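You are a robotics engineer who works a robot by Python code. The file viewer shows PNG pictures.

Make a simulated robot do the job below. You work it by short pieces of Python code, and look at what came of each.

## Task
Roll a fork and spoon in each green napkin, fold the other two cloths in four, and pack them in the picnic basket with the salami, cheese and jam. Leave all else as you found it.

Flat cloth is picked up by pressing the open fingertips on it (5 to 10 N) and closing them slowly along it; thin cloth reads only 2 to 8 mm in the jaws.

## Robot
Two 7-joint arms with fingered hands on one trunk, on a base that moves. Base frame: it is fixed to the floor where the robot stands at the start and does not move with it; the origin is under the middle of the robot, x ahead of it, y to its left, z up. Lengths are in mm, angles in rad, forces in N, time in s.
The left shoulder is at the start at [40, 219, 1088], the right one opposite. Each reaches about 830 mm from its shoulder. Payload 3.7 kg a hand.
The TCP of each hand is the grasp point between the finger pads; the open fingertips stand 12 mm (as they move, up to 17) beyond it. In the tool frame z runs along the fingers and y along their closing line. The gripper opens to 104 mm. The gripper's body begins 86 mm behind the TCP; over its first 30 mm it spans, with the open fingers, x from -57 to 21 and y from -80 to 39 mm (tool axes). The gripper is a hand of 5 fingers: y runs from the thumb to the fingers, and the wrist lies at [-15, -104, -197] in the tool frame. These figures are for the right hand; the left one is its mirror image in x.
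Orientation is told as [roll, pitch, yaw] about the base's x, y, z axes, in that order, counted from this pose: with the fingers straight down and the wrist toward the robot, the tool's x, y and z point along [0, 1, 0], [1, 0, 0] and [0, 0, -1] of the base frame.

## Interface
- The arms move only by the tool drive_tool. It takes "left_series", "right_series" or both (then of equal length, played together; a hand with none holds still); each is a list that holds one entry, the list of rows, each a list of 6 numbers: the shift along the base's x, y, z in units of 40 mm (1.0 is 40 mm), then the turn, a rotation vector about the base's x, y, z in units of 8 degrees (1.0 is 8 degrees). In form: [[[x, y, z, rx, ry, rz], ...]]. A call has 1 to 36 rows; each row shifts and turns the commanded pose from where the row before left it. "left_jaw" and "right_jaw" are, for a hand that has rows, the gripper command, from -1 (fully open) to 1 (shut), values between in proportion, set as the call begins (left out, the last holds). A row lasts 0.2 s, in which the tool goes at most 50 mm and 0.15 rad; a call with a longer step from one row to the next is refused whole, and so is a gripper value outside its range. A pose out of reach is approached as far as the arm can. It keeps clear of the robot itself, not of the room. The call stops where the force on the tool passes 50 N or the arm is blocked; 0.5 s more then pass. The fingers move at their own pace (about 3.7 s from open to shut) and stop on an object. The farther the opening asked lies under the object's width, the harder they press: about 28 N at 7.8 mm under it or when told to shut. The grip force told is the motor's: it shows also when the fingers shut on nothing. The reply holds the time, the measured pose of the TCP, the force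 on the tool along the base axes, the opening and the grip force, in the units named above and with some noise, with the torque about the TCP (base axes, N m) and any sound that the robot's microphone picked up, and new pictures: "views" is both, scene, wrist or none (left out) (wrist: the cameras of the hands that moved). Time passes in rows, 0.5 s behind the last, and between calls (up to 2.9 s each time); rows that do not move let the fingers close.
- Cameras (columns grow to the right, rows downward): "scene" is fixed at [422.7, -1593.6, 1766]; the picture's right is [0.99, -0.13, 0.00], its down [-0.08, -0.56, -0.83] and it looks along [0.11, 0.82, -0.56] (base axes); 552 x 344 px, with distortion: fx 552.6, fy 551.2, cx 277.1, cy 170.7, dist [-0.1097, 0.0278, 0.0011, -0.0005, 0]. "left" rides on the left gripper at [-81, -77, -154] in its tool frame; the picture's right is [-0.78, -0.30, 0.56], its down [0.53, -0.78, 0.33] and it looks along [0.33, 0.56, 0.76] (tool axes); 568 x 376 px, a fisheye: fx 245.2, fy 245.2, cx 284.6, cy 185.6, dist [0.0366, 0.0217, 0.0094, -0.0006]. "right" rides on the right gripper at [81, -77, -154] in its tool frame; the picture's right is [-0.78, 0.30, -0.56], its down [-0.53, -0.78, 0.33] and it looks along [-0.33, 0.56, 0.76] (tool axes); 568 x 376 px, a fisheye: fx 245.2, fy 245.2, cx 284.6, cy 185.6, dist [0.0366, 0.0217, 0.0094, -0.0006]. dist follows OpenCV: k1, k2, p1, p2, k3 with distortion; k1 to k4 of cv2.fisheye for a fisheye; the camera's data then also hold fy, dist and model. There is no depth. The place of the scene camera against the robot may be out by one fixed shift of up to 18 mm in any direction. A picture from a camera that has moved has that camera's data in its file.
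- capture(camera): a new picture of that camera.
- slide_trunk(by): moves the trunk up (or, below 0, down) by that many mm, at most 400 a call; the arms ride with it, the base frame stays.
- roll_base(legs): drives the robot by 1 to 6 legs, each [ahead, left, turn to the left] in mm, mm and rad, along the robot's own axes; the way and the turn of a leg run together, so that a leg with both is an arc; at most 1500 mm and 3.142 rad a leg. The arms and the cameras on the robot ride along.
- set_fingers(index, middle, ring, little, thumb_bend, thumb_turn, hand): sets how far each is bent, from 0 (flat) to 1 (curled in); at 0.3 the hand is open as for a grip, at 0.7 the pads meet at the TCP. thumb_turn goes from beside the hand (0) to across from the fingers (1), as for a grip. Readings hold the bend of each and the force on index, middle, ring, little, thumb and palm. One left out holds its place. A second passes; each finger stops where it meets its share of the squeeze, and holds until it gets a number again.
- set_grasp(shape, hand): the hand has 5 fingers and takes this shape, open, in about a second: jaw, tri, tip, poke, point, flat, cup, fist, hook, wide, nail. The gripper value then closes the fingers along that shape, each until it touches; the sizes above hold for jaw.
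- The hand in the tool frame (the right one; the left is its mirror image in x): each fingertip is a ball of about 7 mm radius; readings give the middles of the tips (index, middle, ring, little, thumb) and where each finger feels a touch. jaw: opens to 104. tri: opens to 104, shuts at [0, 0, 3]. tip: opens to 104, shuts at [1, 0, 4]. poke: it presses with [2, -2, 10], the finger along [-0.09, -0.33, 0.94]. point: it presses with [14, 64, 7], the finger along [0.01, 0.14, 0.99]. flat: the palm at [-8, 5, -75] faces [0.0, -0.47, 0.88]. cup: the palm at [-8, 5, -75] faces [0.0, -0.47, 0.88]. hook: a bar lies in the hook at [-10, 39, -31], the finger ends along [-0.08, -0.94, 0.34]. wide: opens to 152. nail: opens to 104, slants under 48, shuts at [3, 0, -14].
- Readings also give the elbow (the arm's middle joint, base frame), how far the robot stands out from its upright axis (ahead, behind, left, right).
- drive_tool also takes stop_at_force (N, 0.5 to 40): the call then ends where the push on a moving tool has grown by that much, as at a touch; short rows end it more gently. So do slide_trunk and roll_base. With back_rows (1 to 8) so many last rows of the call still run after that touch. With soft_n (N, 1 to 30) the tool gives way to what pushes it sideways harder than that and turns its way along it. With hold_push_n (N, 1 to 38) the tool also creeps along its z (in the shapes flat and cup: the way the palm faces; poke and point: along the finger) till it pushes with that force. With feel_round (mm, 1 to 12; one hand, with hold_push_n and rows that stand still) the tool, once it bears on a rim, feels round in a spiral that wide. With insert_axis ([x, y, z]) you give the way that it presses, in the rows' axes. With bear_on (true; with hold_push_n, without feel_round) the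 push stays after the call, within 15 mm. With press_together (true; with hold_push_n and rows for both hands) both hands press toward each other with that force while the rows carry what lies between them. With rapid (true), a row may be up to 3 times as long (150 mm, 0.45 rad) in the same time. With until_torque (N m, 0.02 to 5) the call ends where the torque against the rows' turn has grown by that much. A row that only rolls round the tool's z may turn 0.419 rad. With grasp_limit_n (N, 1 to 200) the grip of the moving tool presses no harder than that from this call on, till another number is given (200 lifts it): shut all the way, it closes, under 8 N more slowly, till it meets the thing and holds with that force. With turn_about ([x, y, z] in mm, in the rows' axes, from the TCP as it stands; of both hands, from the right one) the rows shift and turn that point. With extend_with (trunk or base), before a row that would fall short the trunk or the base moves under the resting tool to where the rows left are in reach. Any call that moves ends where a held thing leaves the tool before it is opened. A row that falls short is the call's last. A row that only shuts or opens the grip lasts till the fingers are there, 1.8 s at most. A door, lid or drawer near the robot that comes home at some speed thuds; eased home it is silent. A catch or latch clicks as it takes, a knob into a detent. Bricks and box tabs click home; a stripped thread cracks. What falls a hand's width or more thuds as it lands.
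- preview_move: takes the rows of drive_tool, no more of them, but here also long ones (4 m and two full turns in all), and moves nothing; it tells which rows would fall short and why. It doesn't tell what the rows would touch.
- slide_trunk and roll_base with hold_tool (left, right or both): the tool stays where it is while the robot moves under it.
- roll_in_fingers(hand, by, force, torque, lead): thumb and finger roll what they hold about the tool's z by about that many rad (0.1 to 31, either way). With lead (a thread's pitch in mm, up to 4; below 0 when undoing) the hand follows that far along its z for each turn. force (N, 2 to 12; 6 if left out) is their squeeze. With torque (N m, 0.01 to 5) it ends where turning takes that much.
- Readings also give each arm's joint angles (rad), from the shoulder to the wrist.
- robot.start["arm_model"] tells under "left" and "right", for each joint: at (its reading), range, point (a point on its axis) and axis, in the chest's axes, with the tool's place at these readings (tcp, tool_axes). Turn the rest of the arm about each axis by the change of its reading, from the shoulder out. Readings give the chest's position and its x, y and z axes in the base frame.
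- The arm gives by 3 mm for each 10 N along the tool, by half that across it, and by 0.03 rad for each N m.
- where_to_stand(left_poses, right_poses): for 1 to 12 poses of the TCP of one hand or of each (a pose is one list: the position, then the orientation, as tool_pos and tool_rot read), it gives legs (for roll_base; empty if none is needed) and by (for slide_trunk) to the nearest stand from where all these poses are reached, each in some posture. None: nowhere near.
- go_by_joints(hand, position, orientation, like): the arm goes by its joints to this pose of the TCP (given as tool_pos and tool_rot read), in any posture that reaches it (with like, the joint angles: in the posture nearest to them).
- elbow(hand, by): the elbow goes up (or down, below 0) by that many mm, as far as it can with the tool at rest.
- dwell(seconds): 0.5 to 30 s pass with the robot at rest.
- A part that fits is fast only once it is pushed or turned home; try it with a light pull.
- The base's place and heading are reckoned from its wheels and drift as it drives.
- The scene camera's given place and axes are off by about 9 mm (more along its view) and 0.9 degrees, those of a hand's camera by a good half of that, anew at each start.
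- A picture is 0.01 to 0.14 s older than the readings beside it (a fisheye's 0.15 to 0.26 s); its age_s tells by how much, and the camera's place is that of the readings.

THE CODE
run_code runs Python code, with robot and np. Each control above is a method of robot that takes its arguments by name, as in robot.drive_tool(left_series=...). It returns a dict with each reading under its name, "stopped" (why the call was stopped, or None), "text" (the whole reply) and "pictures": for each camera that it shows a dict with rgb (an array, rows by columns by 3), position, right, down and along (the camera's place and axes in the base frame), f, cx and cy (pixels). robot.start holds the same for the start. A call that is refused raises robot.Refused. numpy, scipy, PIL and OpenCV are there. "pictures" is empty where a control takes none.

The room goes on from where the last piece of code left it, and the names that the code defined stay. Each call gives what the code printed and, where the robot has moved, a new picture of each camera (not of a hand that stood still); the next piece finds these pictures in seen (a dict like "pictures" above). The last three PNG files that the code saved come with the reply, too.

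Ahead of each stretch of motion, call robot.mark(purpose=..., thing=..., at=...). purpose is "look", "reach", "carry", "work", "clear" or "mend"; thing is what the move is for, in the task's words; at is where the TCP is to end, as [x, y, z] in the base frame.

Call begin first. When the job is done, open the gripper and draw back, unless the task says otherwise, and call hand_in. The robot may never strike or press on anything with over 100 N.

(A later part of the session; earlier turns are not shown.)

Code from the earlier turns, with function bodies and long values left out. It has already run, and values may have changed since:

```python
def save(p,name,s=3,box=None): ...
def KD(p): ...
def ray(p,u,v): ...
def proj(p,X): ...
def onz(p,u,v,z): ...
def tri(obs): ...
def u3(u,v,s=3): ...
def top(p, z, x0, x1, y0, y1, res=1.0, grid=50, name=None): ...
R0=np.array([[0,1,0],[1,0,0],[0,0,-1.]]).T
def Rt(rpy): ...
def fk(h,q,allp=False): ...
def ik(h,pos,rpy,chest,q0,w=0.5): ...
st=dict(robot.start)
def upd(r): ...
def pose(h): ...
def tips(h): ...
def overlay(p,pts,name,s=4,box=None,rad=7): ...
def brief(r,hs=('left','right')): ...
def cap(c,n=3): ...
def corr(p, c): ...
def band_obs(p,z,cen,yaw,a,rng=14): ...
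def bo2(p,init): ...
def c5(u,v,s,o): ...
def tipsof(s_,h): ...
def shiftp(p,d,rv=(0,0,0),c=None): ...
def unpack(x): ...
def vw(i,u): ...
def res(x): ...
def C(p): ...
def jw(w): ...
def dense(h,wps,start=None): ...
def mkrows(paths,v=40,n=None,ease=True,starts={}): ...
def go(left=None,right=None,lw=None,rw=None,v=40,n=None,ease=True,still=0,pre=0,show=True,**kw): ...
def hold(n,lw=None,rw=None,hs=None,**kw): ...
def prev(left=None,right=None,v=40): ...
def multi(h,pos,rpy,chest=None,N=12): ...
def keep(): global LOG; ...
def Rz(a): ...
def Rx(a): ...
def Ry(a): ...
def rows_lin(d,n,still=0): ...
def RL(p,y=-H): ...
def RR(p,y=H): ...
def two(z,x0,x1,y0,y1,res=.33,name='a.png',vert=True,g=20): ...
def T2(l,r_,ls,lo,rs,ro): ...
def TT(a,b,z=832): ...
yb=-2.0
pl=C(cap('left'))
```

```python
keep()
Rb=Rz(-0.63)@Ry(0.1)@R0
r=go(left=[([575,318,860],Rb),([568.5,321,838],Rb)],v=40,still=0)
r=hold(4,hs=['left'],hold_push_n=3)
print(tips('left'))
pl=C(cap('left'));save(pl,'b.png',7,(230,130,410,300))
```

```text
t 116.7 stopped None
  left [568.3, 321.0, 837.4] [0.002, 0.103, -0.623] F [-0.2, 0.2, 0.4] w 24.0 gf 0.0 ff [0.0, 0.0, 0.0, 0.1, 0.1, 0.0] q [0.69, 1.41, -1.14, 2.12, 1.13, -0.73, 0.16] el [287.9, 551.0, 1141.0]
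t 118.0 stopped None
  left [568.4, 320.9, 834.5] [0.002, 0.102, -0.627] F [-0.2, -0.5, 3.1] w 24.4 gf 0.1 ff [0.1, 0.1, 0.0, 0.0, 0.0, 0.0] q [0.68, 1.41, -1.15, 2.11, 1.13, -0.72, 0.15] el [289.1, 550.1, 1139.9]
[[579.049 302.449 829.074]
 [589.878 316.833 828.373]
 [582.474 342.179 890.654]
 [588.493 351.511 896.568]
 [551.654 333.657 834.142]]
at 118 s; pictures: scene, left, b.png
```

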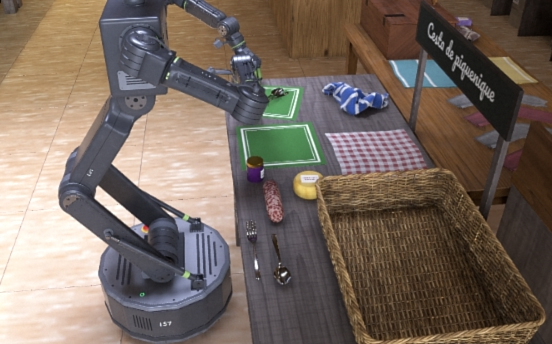

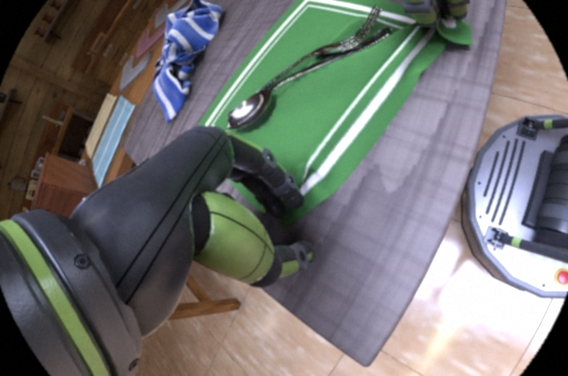

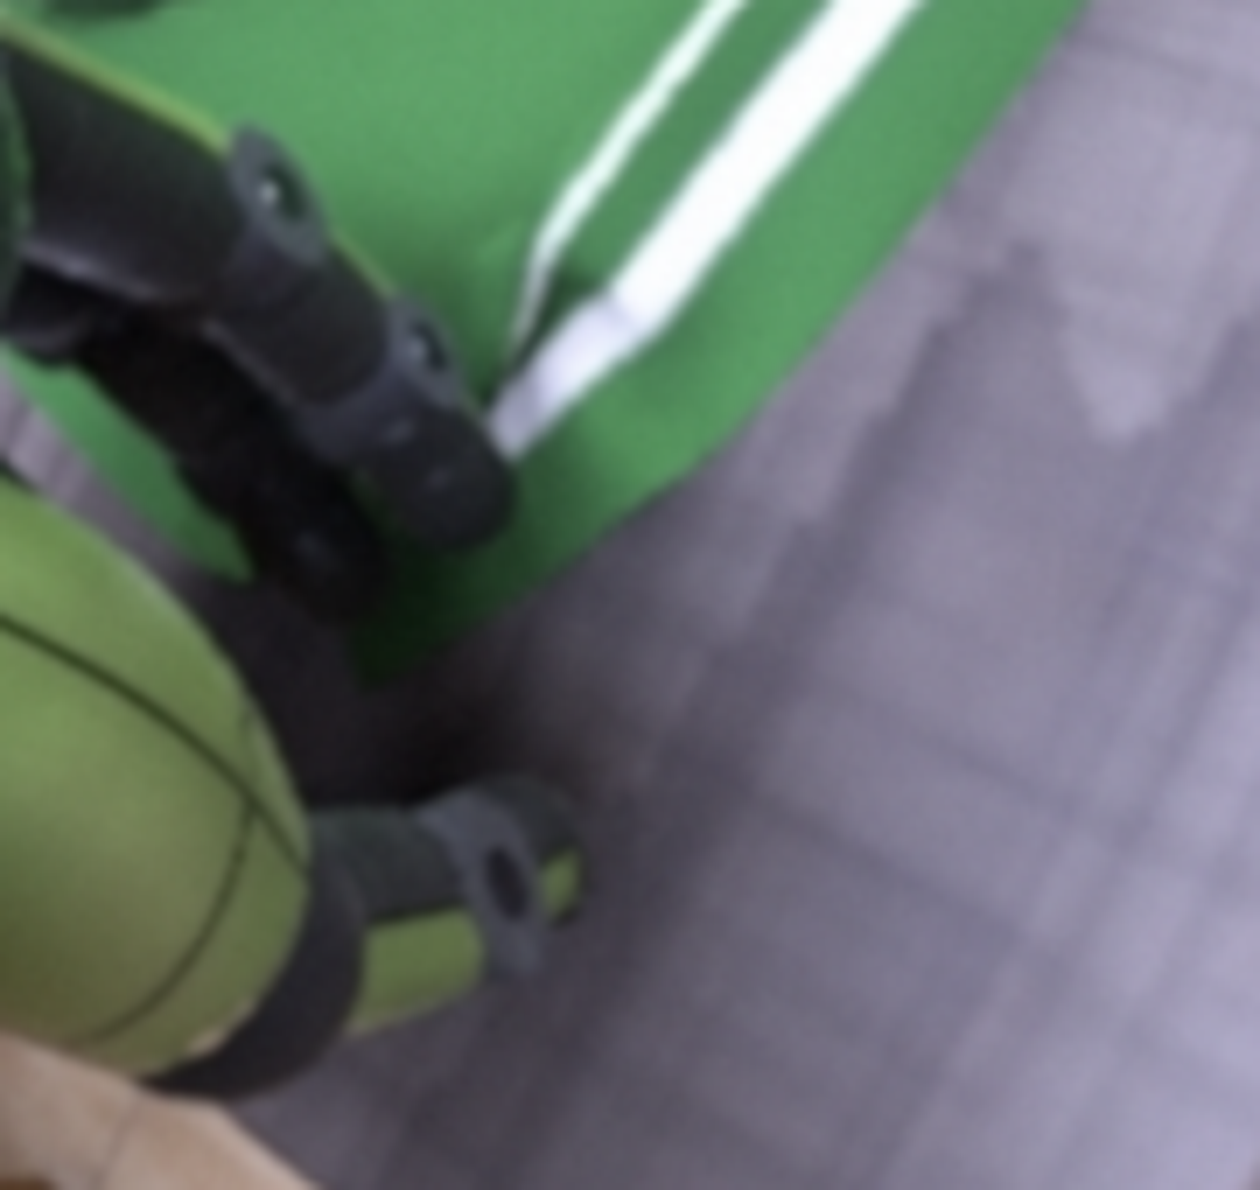

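```python
keep()
r=go(left=[([532,336,834.5],Rz(-0.35)@Ry(0.1)@R0),([500,338,834.5],Rz(-0.1)@Ry(0.1)@R0)],v=16,ease=False,hold_push_n=3)
pl=C(cap('left'));top(pl,824,470,800,60,380,.3,20,name='a.png')
```

```text
t 120.7 stopped None
  left [499.6, 338.6, 833.9] [-0.002, 0.1, -0.101] F [0.3, 0.3, 1.0] w 26.0 gf 0.0 ff [0.1, 0.9, 0.0, 0.0, 0.0, 0.0] q [0.52, 1.6, -1.22, 2.4, 0.47, -0.8, 1.17] el [249.9, 558.0, 1182.0]
at 121 s; pictures: scene, left, a.png
```

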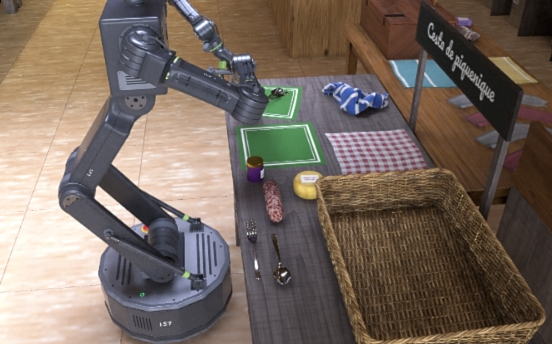

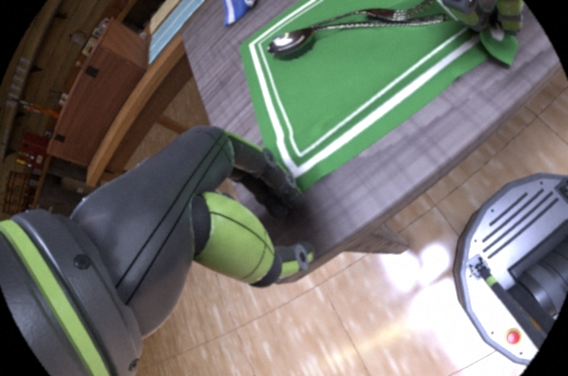

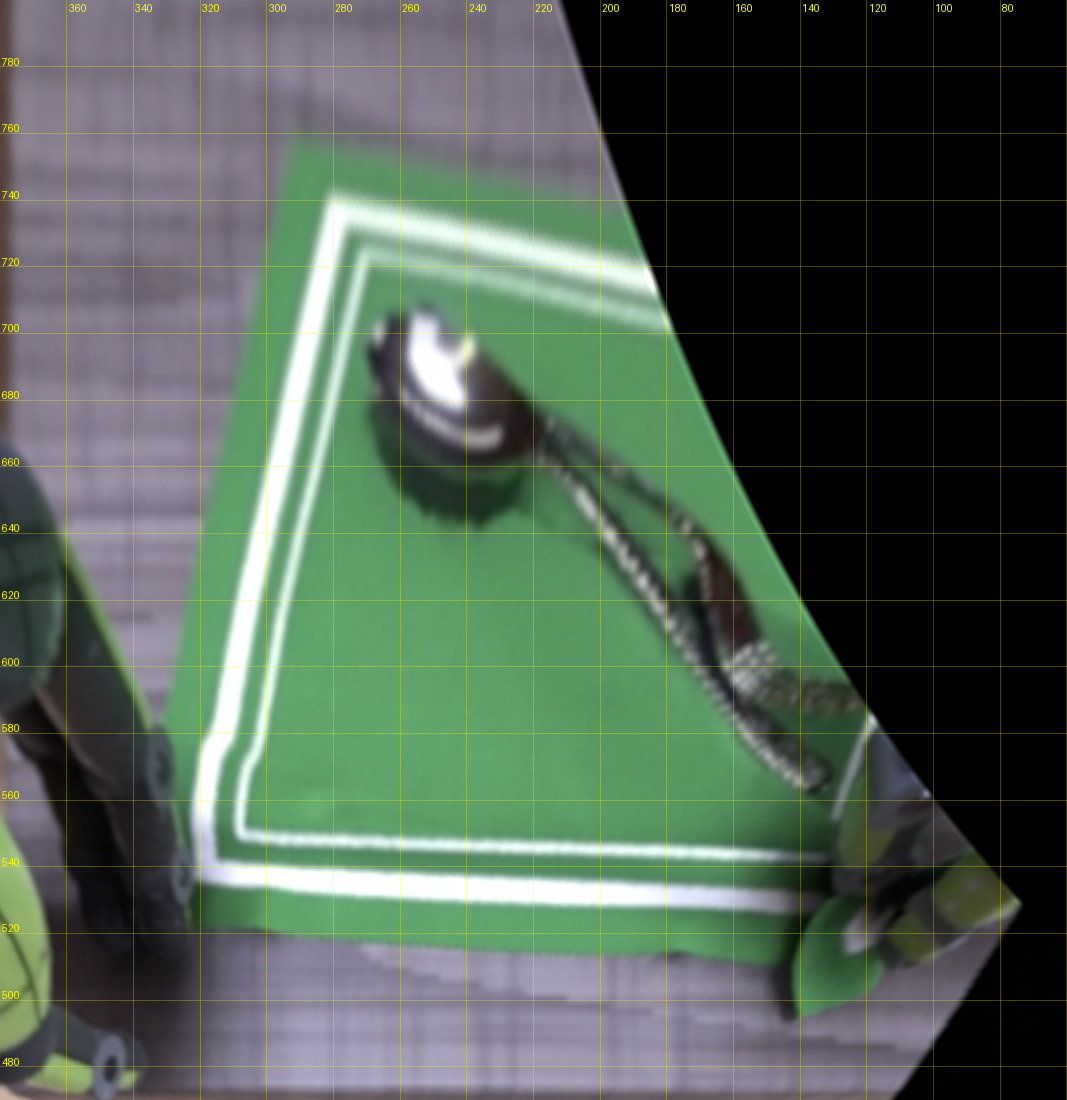

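```python
keep()
r=go(right=[([508,122,838],RR(0,1.9))],v=20,ease=False)
r=go(right=[([506,106,836],RR(0,1.9))],rw=30,n=4,ease=False,still=1)
r=go(left=[([505,335,865],None),([620,285,900],[0,0,-0.9])],right=[([508,104,865],None),([585,75,900],RR(0,1.45))],v=40,still=1)
pl=C(cap('left'));pr=C(cap('right'))
two(826,470,800,20,380,.4,vert=False)
```

```text
t 122.1 stopped None
  right [508.9, 120.9, 838.3] [-0.002, -0.003, 1.894] F [0.5, 0.4, 0.4] w 0.0 gf 20.1 ff [0.1, 0.1, 0.0, 0.1, 0.1, 0.0] q [1.16, 0.28, -1.61, 1.79, 1.42, -0.9, -0.47] el [525.2, -266.9, 1063.0]
t 123.6 stopped None
  right [505.2, 106.0, 835.1] [0.0, -0.004, 1.901] F [0.2, 0.4, -0.1] w 28.8 gf 0.0 ff [0.1, 0.0, 0.0, 0.0, 0.0, 0.0] q [1.15, 0.33, -1.62, 1.82, 1.43, -0.9, -0.48] el [520.9, -280.0, 1063.0]
t 126.2 stopped None
  left [620.1, 284.6, 900.2] [0.004, 0.002, -0.899] F [0.1, -0.4, 0.3] w 24.8 gf 0.0 ff [0.0, 0.1, 0.0, 0.0, 0.0, 0.0] q [0.77, 1.27, -0.94, 2.01, 1.48, -0.9, -0.3] el [321.9, 539.0, 1117.9]
  right [585.4, 75.7, 900.3] [0.005, 0.002, 1.452] F [-0.1, 0.2, 0.0] w 28.8 gf 0.1 ff [0.0, 0.0, 0.1, 0.0, 0.1, 0.1] q [1.27, 0.45, -1.51, 1.87, 1.32, -0.94, -0.05] el [522.0, -317.1, 1101.1]
at 126 s; pictures: scene, right, left, a.png
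```

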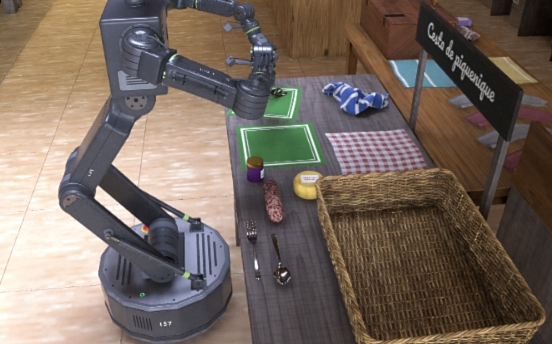

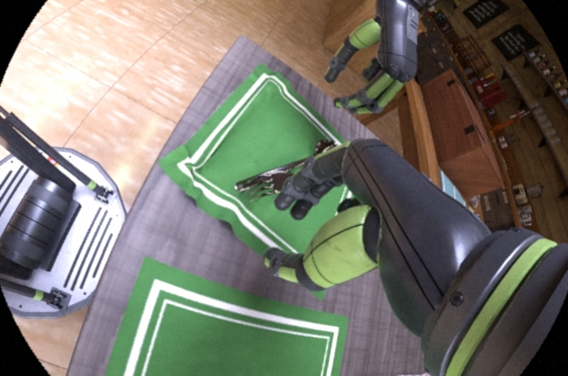

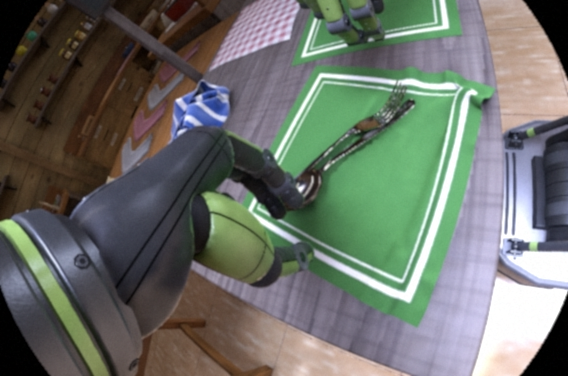

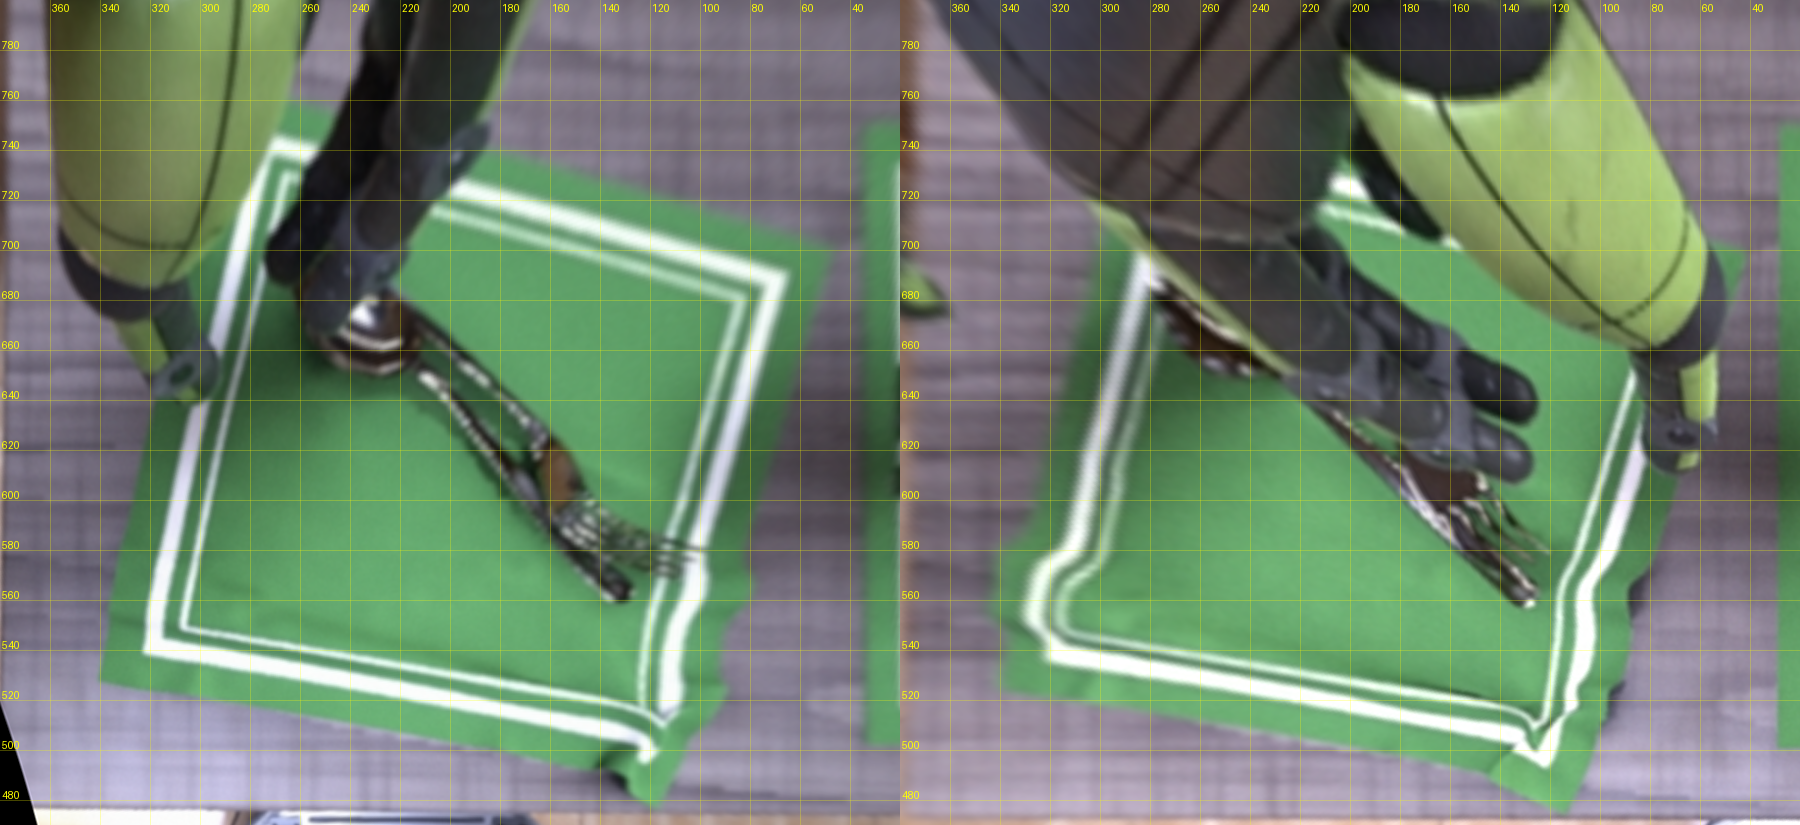

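```python
keep()
robot.mark(purpose='mend',thing='fork and spoon',at=[639,192,836])
r=go(left=[([635,200,880],[0,0,-0.75]),([639,192,856],[0,0,-0.75])],right=[([590,20,915],RR(0,1.4)),([592,0,915],RR(0,1.4))],lw=34,v=35,still=1)
pl=C(cap('left'));pr=C(cap('right'))
two(833,540,740,90,290,.25,vert=False,g=10)
```

```text
t 127.9 stopped None
  left [638.7, 192.5, 855.3] [0.0, 0.0, -0.752] F [0.1, -0.3, 0.0] w 31.6 gf 0.0 ff [0.0, 0.0, 0.0, 0.0, 0.1, 0.0] q [0.77, 0.99, -1.05, 2.02, 1.0, -0.95, 0.2] el [378.0, 494.9, 1057.9]
  right [592.0, -0.2, 915.3] [-0.002, -0.005, 1.4] F [0.1, 0.1, 0.1] w 28.8 gf 0.1 ff [0.1, 0.0, 0.1, 0.0, 0.1, 0.0] q [1.29, 0.69, -1.48, 2.0, 1.4, -0.92, -0.13] el [488.0, -384.1, 1117.1]
at 128 s; pictures: scene, right, left, a.png
```

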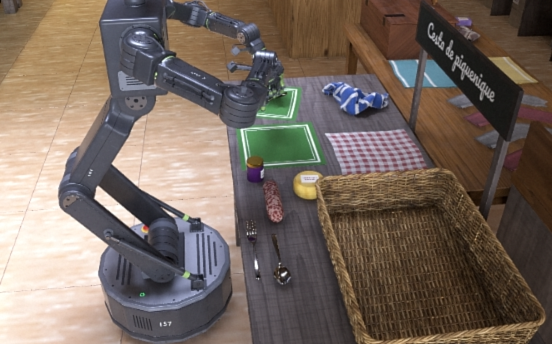

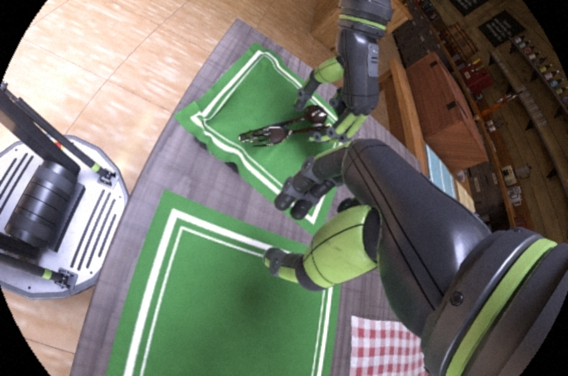

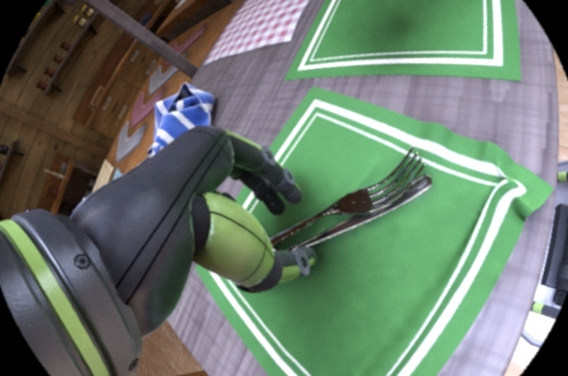

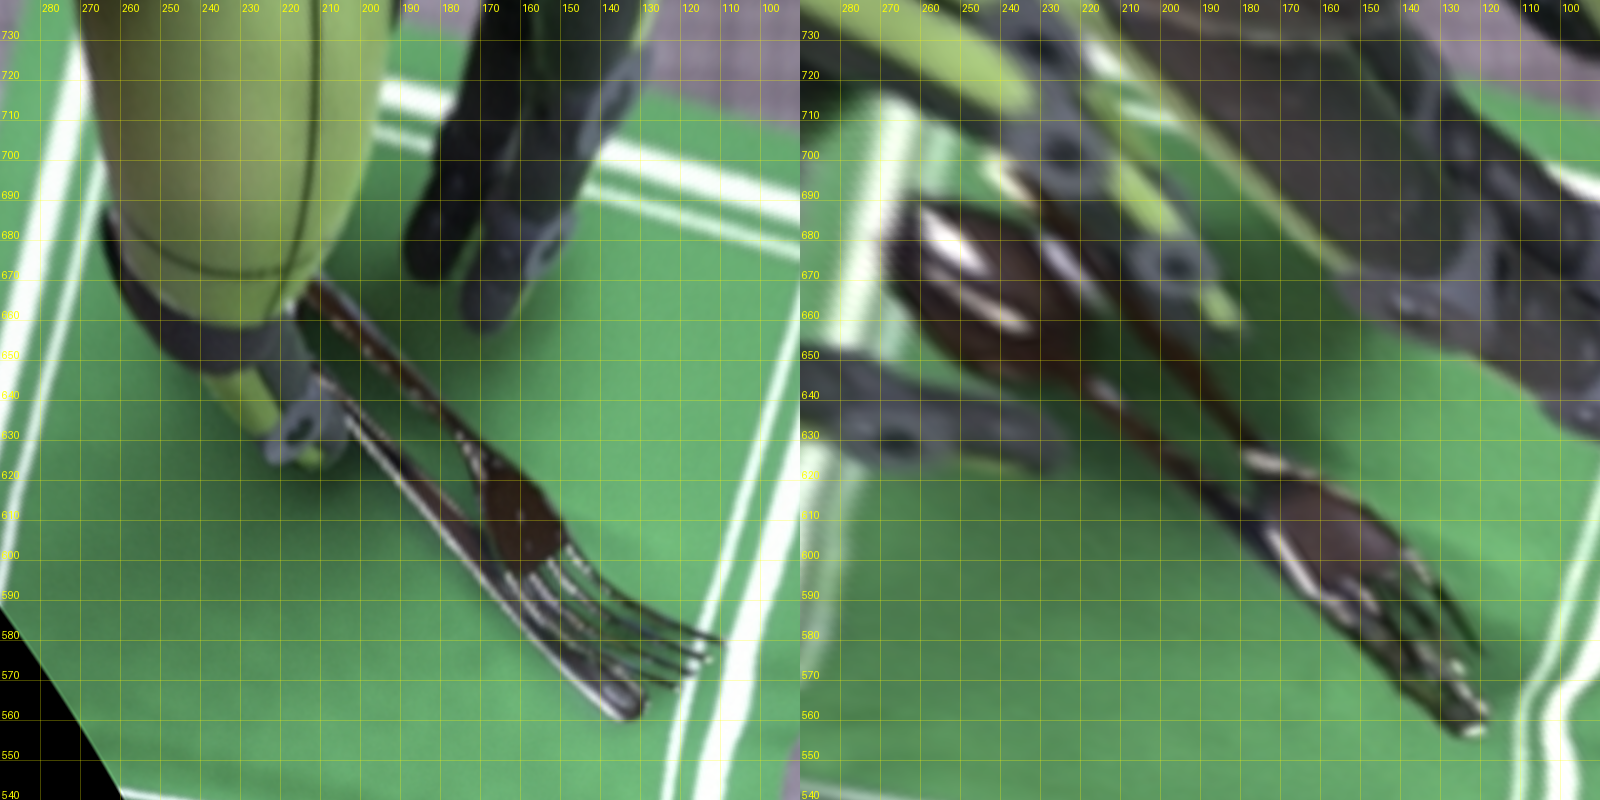

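```python
keep()
r=go(left=[([639,194,836.3],[0,0,-0.75])],v=10,ease=False,still=1)
r=hold(6,lw=0,grasp_limit_n=5)
print(r.get('left_touch'),st['left_fingertips'])
pl=C(cap('left'));pr=C(cap('right'))
two(833,540,740,90,290,.25,vert=False,g=10)
```

```text
t 128.7 stopped None
  left [638.5, 193.8, 837.0] [-0.002, 0.0, -0.744] F [0.1, -0.1, 0.1] w 31.6 gf 0.1 ff [0.0, 0.0, 0.0, 0.1, 0.0, 0.0] q [0.74, 0.98, -1.06, 1.99, 0.97, -0.91, 0.2] el [374.0, 494.0, 1052.0]
t 132.0 stopped None
  left [638.5, 193.8, 837.6] [-0.002, 0.0, -0.744] F [-0.3, 0.0, 1.4] w 8.4 gf 5.4 ff [1.2, 0.3, 0.0, 0.0, 2.2, 0.0] q [0.74, 0.98, -1.06, 2.0, 0.97, -0.91, 0.2] el [374.0, 494.0, 1052.0]
[[-7.7, 4.1, 6.1], [9.4, 6.8, -3.3], None, None, [-0.5, -3.7, 4.8]] [[-7.9, 9.2, 3.4], [9.1, 9.9, 2.4], [25.5, -5.1, -63.1], [37.2, -5.7, -69.0], [-0.4, -6.7, 1.9]]
at 132 s; pictures: scene, left, a.png
```

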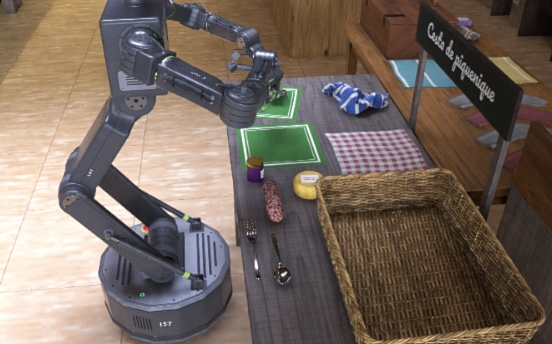

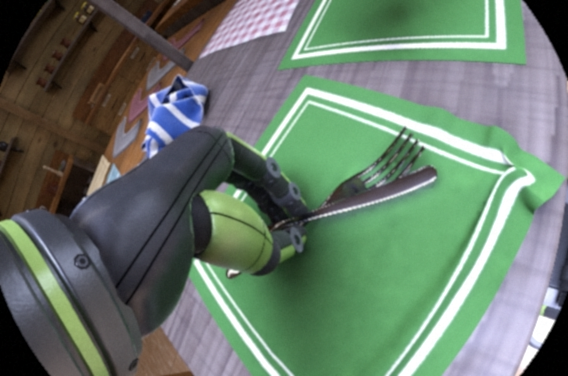

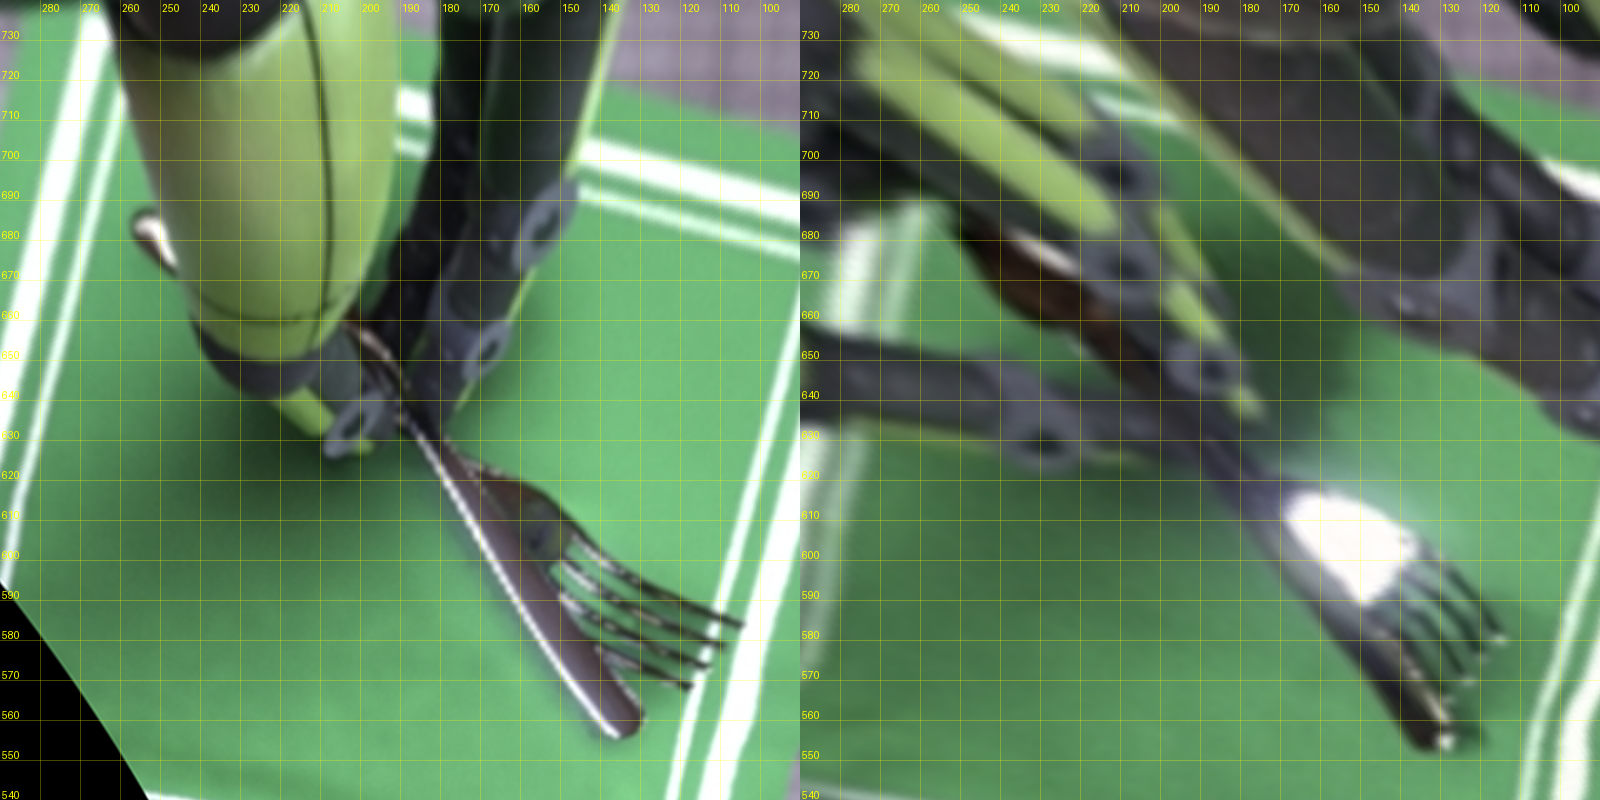

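```python
keep()
r=go(left=[([639,193.5,840],[0,0,-0.68]),([643,190,840],[0,0,-0.21])],v=25,still=1)
print(r.get('left_touch'),st['left_fingertips'])
pl=C(cap('left'));pr=C(cap('right'))
two(833,520,780,40,320,.3,vert=False,g=20)
```

```text
t 134.4 stopped None
  left [643.5, 190.0, 839.8] [0.002, 0.0, -0.215] F [0.2, 0.2, 2.7] w 7.2 gf 5.4 ff [0.2, 2.5, 0.1, 0.0, 1.9, 0.1] q [0.63, 0.85, -0.98, 2.1, 0.5, -1.25, 0.87] el [379.0, 468.0, 1015.0]
[None, [13.2, 7.2, 10.8], None, None, [-3.2, -6.8, 9.3]] [[-8.0, 5.6, 2.8], [9.1, 9.9, 2.4], [25.5, -5.1, -63.1], [37.2, -5.7, -69.0], [0.0, -5.1, 1.0]]
at 134 s; pictures: scene, left, a.png
```

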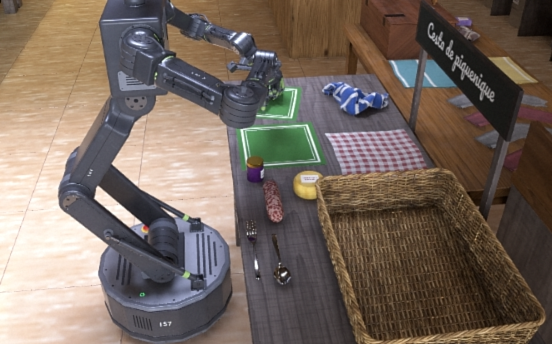

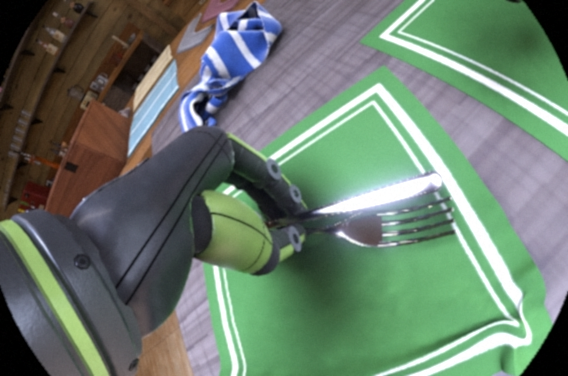

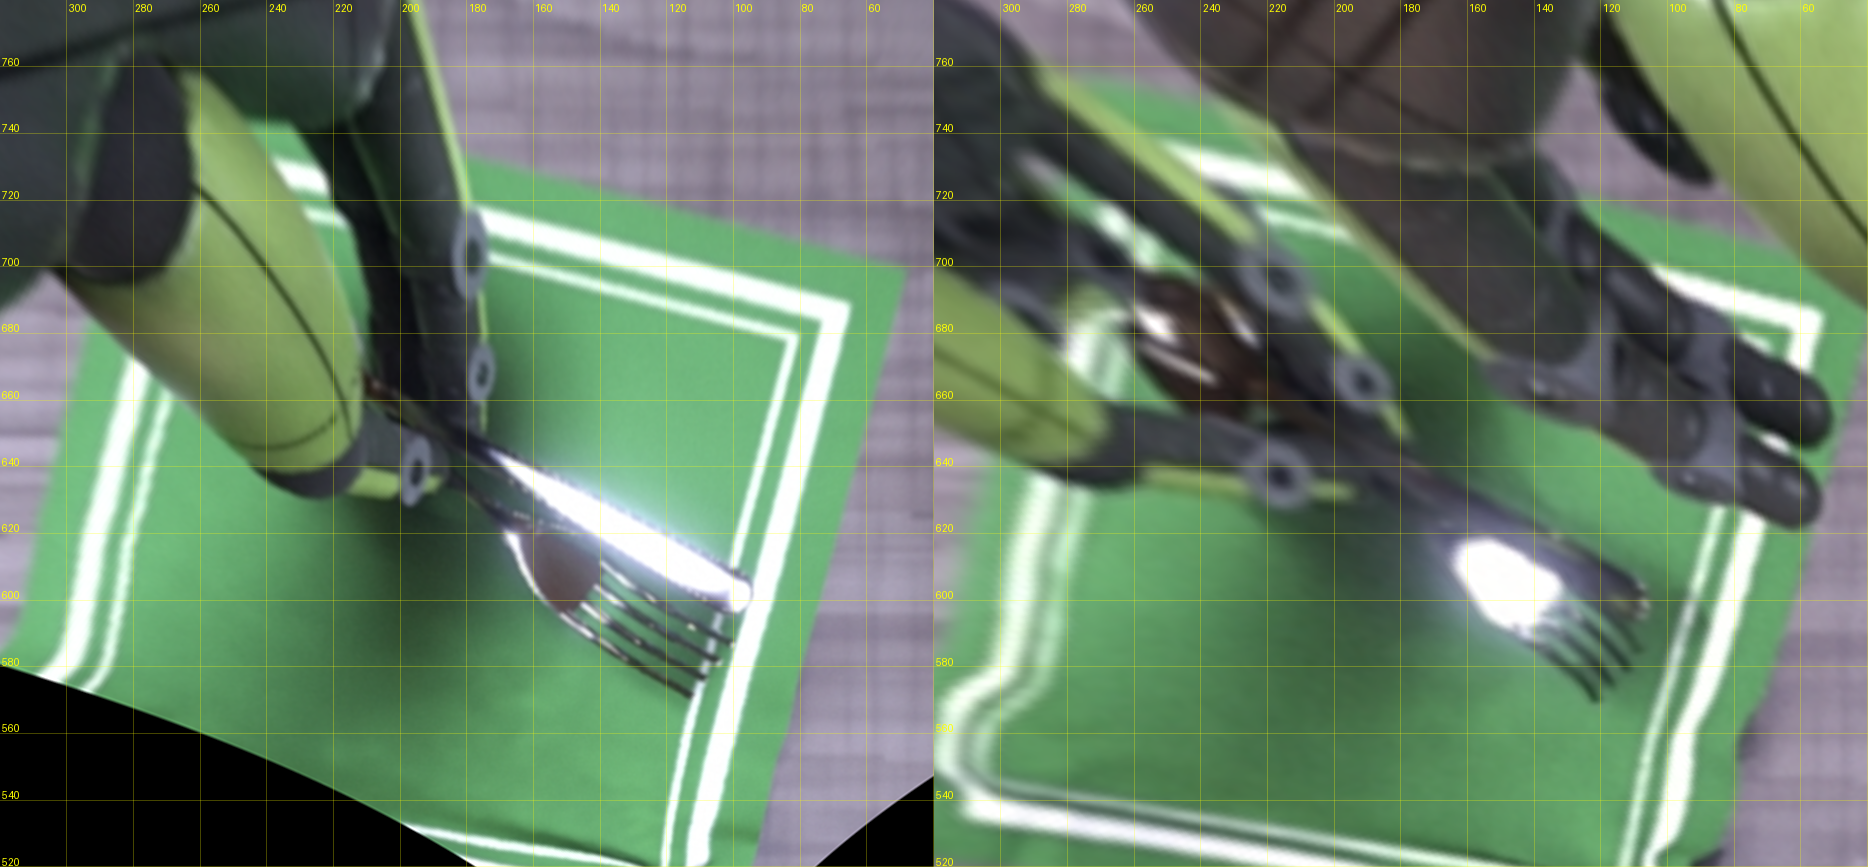

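```python
keep()
r=go(left=[([643,190,841],None)],lw=22,n=1,ease=False,still=2)
r=go(left=[([643,192,868],None),([668,255,890],[0,0,-0.9])],v=40,still=1)
pl=C(cap('left'));pr=C(cap('right'))
two(831,520,780,40,320,.3,vert=False,g=20)
```

```text
t 135.4 stopped None
  left [643.1, 189.5, 840.9] [0.002, 0.002, -0.215] F [0.1, -0.6, 0.2] w 21.4 gf 0.1 ff [0.0, 0.1, 0.0, 0.1, 0.1, 0.0] q [0.63, 0.85, -0.98, 2.11, 0.51, -1.25, 0.87] el [378.9, 467.9, 1016.1]
t 137.7 stopped None
  left [668.2, 255.5, 890.0] [-0.002, -0.004, -0.895] F [-0.1, -0.2, 0.1] w 21.8 gf 0.0 ff [0.0, 0.1, 0.1, 0.0, 0.0, 0.0] q [0.83, 1.07, -0.95, 1.85, 1.41, -0.98, -0.29] el [369.0, 510.7, 1082.9]
at 138 s; pictures: scene, left, a.png
```

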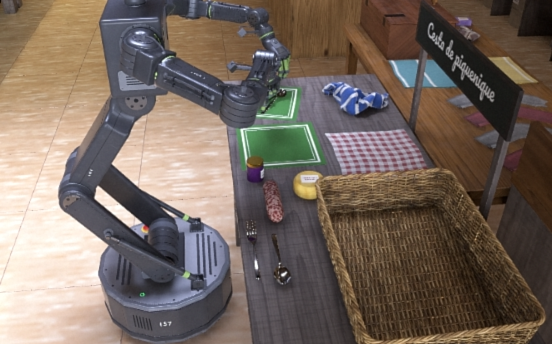

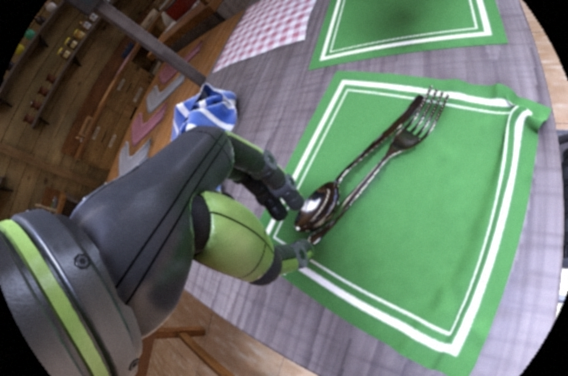

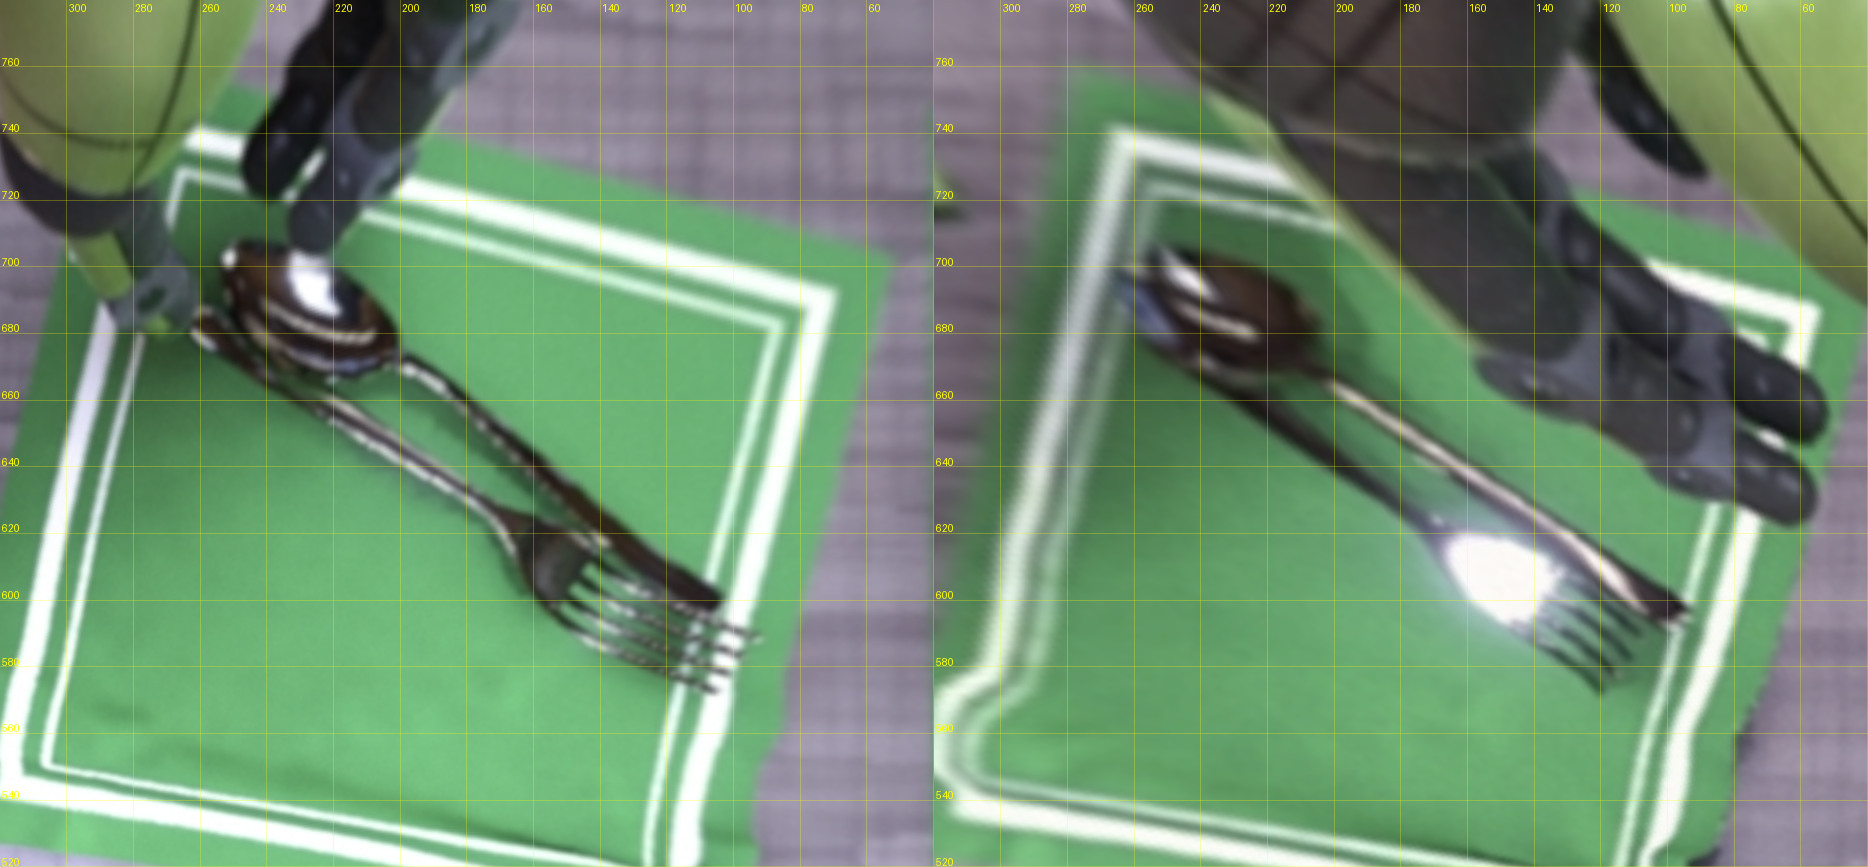

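```python
keep()
robot.mark(purpose='mend',thing='fork and spoon',at=[690,226,837])
r=go(left=[([710,212,872],None),([717,204.5,852],None),([717,204.5,837],None)],right=[([562,125,885],None),([559,141,854],None),([559,141,837],None)],lw=4,rw=4,v=32,still=1)
r=go(left=[([703,217,837],None),([690,226,837],None)],right=[([575,133,837],None),([591,128,837],None)],v=6,ease=False,still=1)
pl=C(cap('left'));pr=C(cap('right'))
two(831,480,780,40,340,.33,vert=False,g=20)
```

```text
t 139.7 stopped None
  left [717.0, 204.8, 835.7] [-0.004, -0.004, -0.895] F [0.1, -0.2, 0.2] w 3.2 gf 0.1 ff [0.0, 0.0, 0.0, 0.0, 0.0, 0.0] q [0.84, 0.81, -1.01, 1.61, 1.27, -0.95, -0.3] el [418.1, 459.0, 1043.1]
  right [558.8, 141.3, 836.4] [0.0, -0.002, 1.398] F [0.1, 0.2, 0.2] w 3.6 gf 0.0 ff [0.0, 0.0, 0.0, 0.0, 0.0, 0.0] q [1.14, 0.25, -1.6, 1.77, 1.03, -0.88, 0.18] el [524.9, -257.1, 1058.9]
t 141.2 stopped None
  left [689.9, 225.7, 837.4] [-0.002, -0.004, -0.895] F [0.4, 0.0, 0.4] w 3.2 gf 0.0 ff [0.0, 0.1, 0.1, 0.0, 0.0, 0.0] q [0.79, 0.92, -0.99, 1.72, 1.29, -0.92, -0.29] el [392.0, 482.0, 1051.1]
  right [591.3, 128.0, 837.2] [0.0, -0.003, 1.398] F [-0.4, 0.3, -0.1] w 3.6 gf 0.0 ff [0.1, 0.0, 0.0, 0.0, 0.0, 0.1] q [1.17, 0.28, -1.59, 1.69, 1.14, -0.84, 0.04] el [526.0, -265.2, 1066.1]
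at 141 s; pictures: scene, right, left, a.png
```

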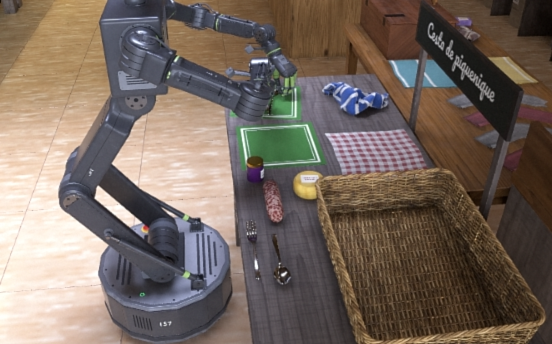

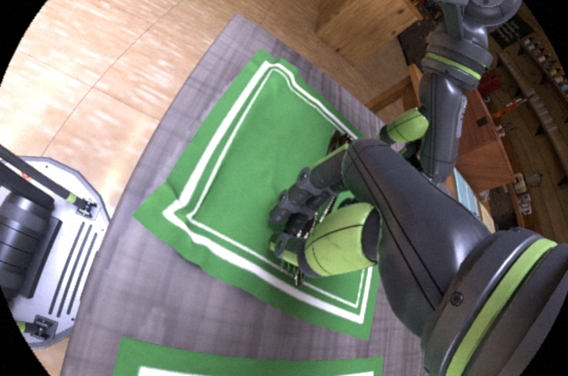

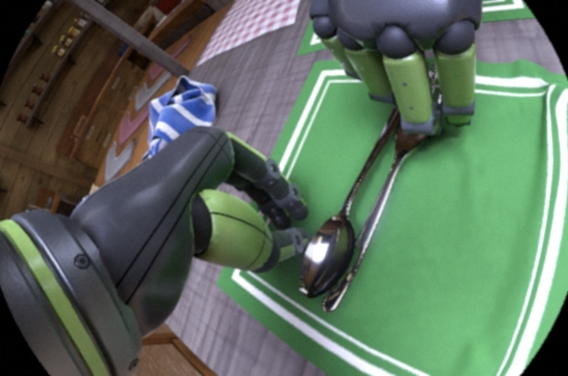

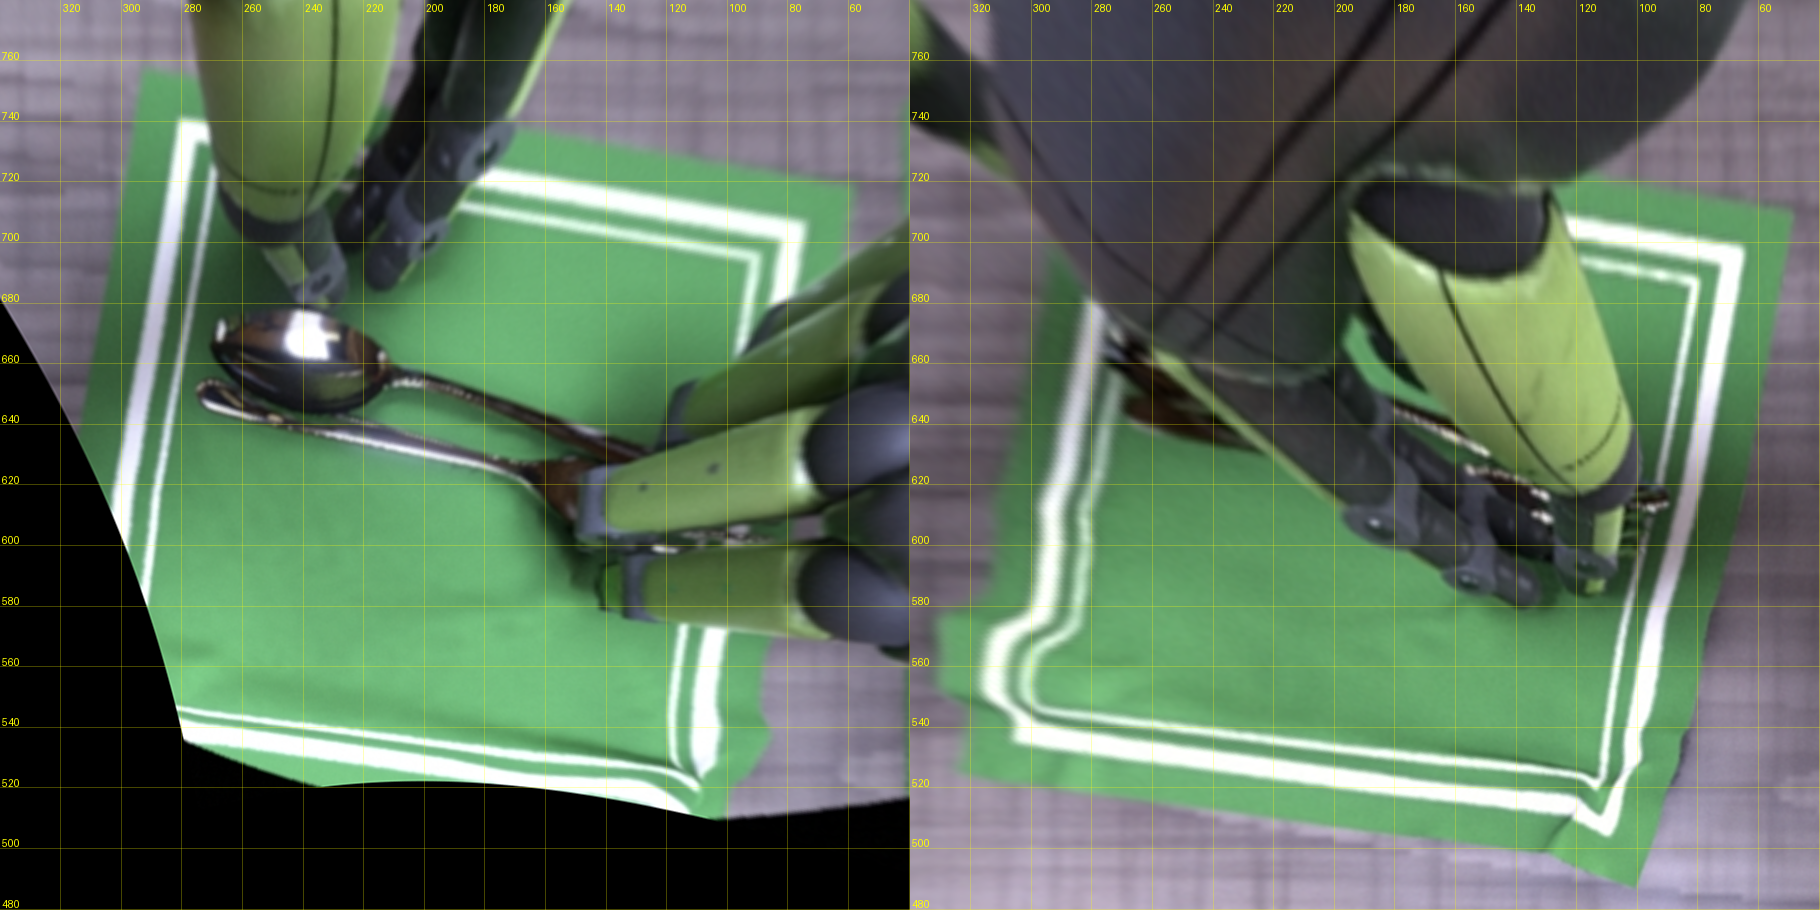

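```python
keep()
r=go(right=[([606,126,837],None)],v=6,ease=False)
robot.mark(purpose='reach',thing='green napkin',at=[742,262,833])
r=go(left=[([694,225,860],None),([725,262,900],RL(0,-1.745))],right=[([603,126,862],None),([690,80,900],RR(0,1.396))],v=42)
upd(robot.set_grasp(shape='tip',hand='left'));upd(robot.set_grasp(shape='tip',hand='right'))
print(st['left_fingertips'],st['right_fingertips'])
pl=C(cap('left'));pr=C(cap('right'))
two(823,480,800,20,350,.36,vert=False,g=20)
```

```text
t 142.2 stopped None
  right [605.8, 126.1, 837.5] [0.0, -0.005, 1.398] F [-0.3, 0.2, 0.2] w 3.6 gf 0.1 ff [0.1, 0.0, 0.0, 0.1, 0.3, 0.0] q [1.18, 0.27, -1.58, 1.64, 1.19, -0.83, -0.02] el [527.1, -264.0, 1068.0]
t 144.8 stopped None
  left [725.7, 262.1, 900.2] [0.005, -0.004, -1.747] F [0.0, -0.2, 0.1] w 3.0 gf 0.0 ff [0.1, 0.0, 0.1, 0.0, 0.0, 0.0] q [1.1, 0.7, -0.98, 1.13, 1.78, -1.56, -1.42] el [470.0, 432.0, 1084.0]
  right [690.0, 79.6, 899.2] [0.0, 0.002, 1.4] F [-0.1, 0.3, 0.0] w 3.6 gf 0.0 ff [0.0, 0.0, 0.0, 0.0, 0.0, 0.1] q [1.29, 0.33, -1.45, 1.45, 1.52, -0.95, -0.36] el [536.0, -280.9, 1106.0]
[[-1.4, 57.1, 2.4], [9.1, -2.5, -47.1], [24.8, -7.0, -54.6], [36.0, -8.3, -61.9], [0.0, -59.5, 2.0]] [[2.9, 56.3, 3.1], [-9.2, -4.5, -45.5], [-24.1, -9.1, -55.2], [-35.7, -8.2, -61.3], [0.0, -58.6, 2.1]]
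at 148 s; pictures: scene, right, left, a.png
```

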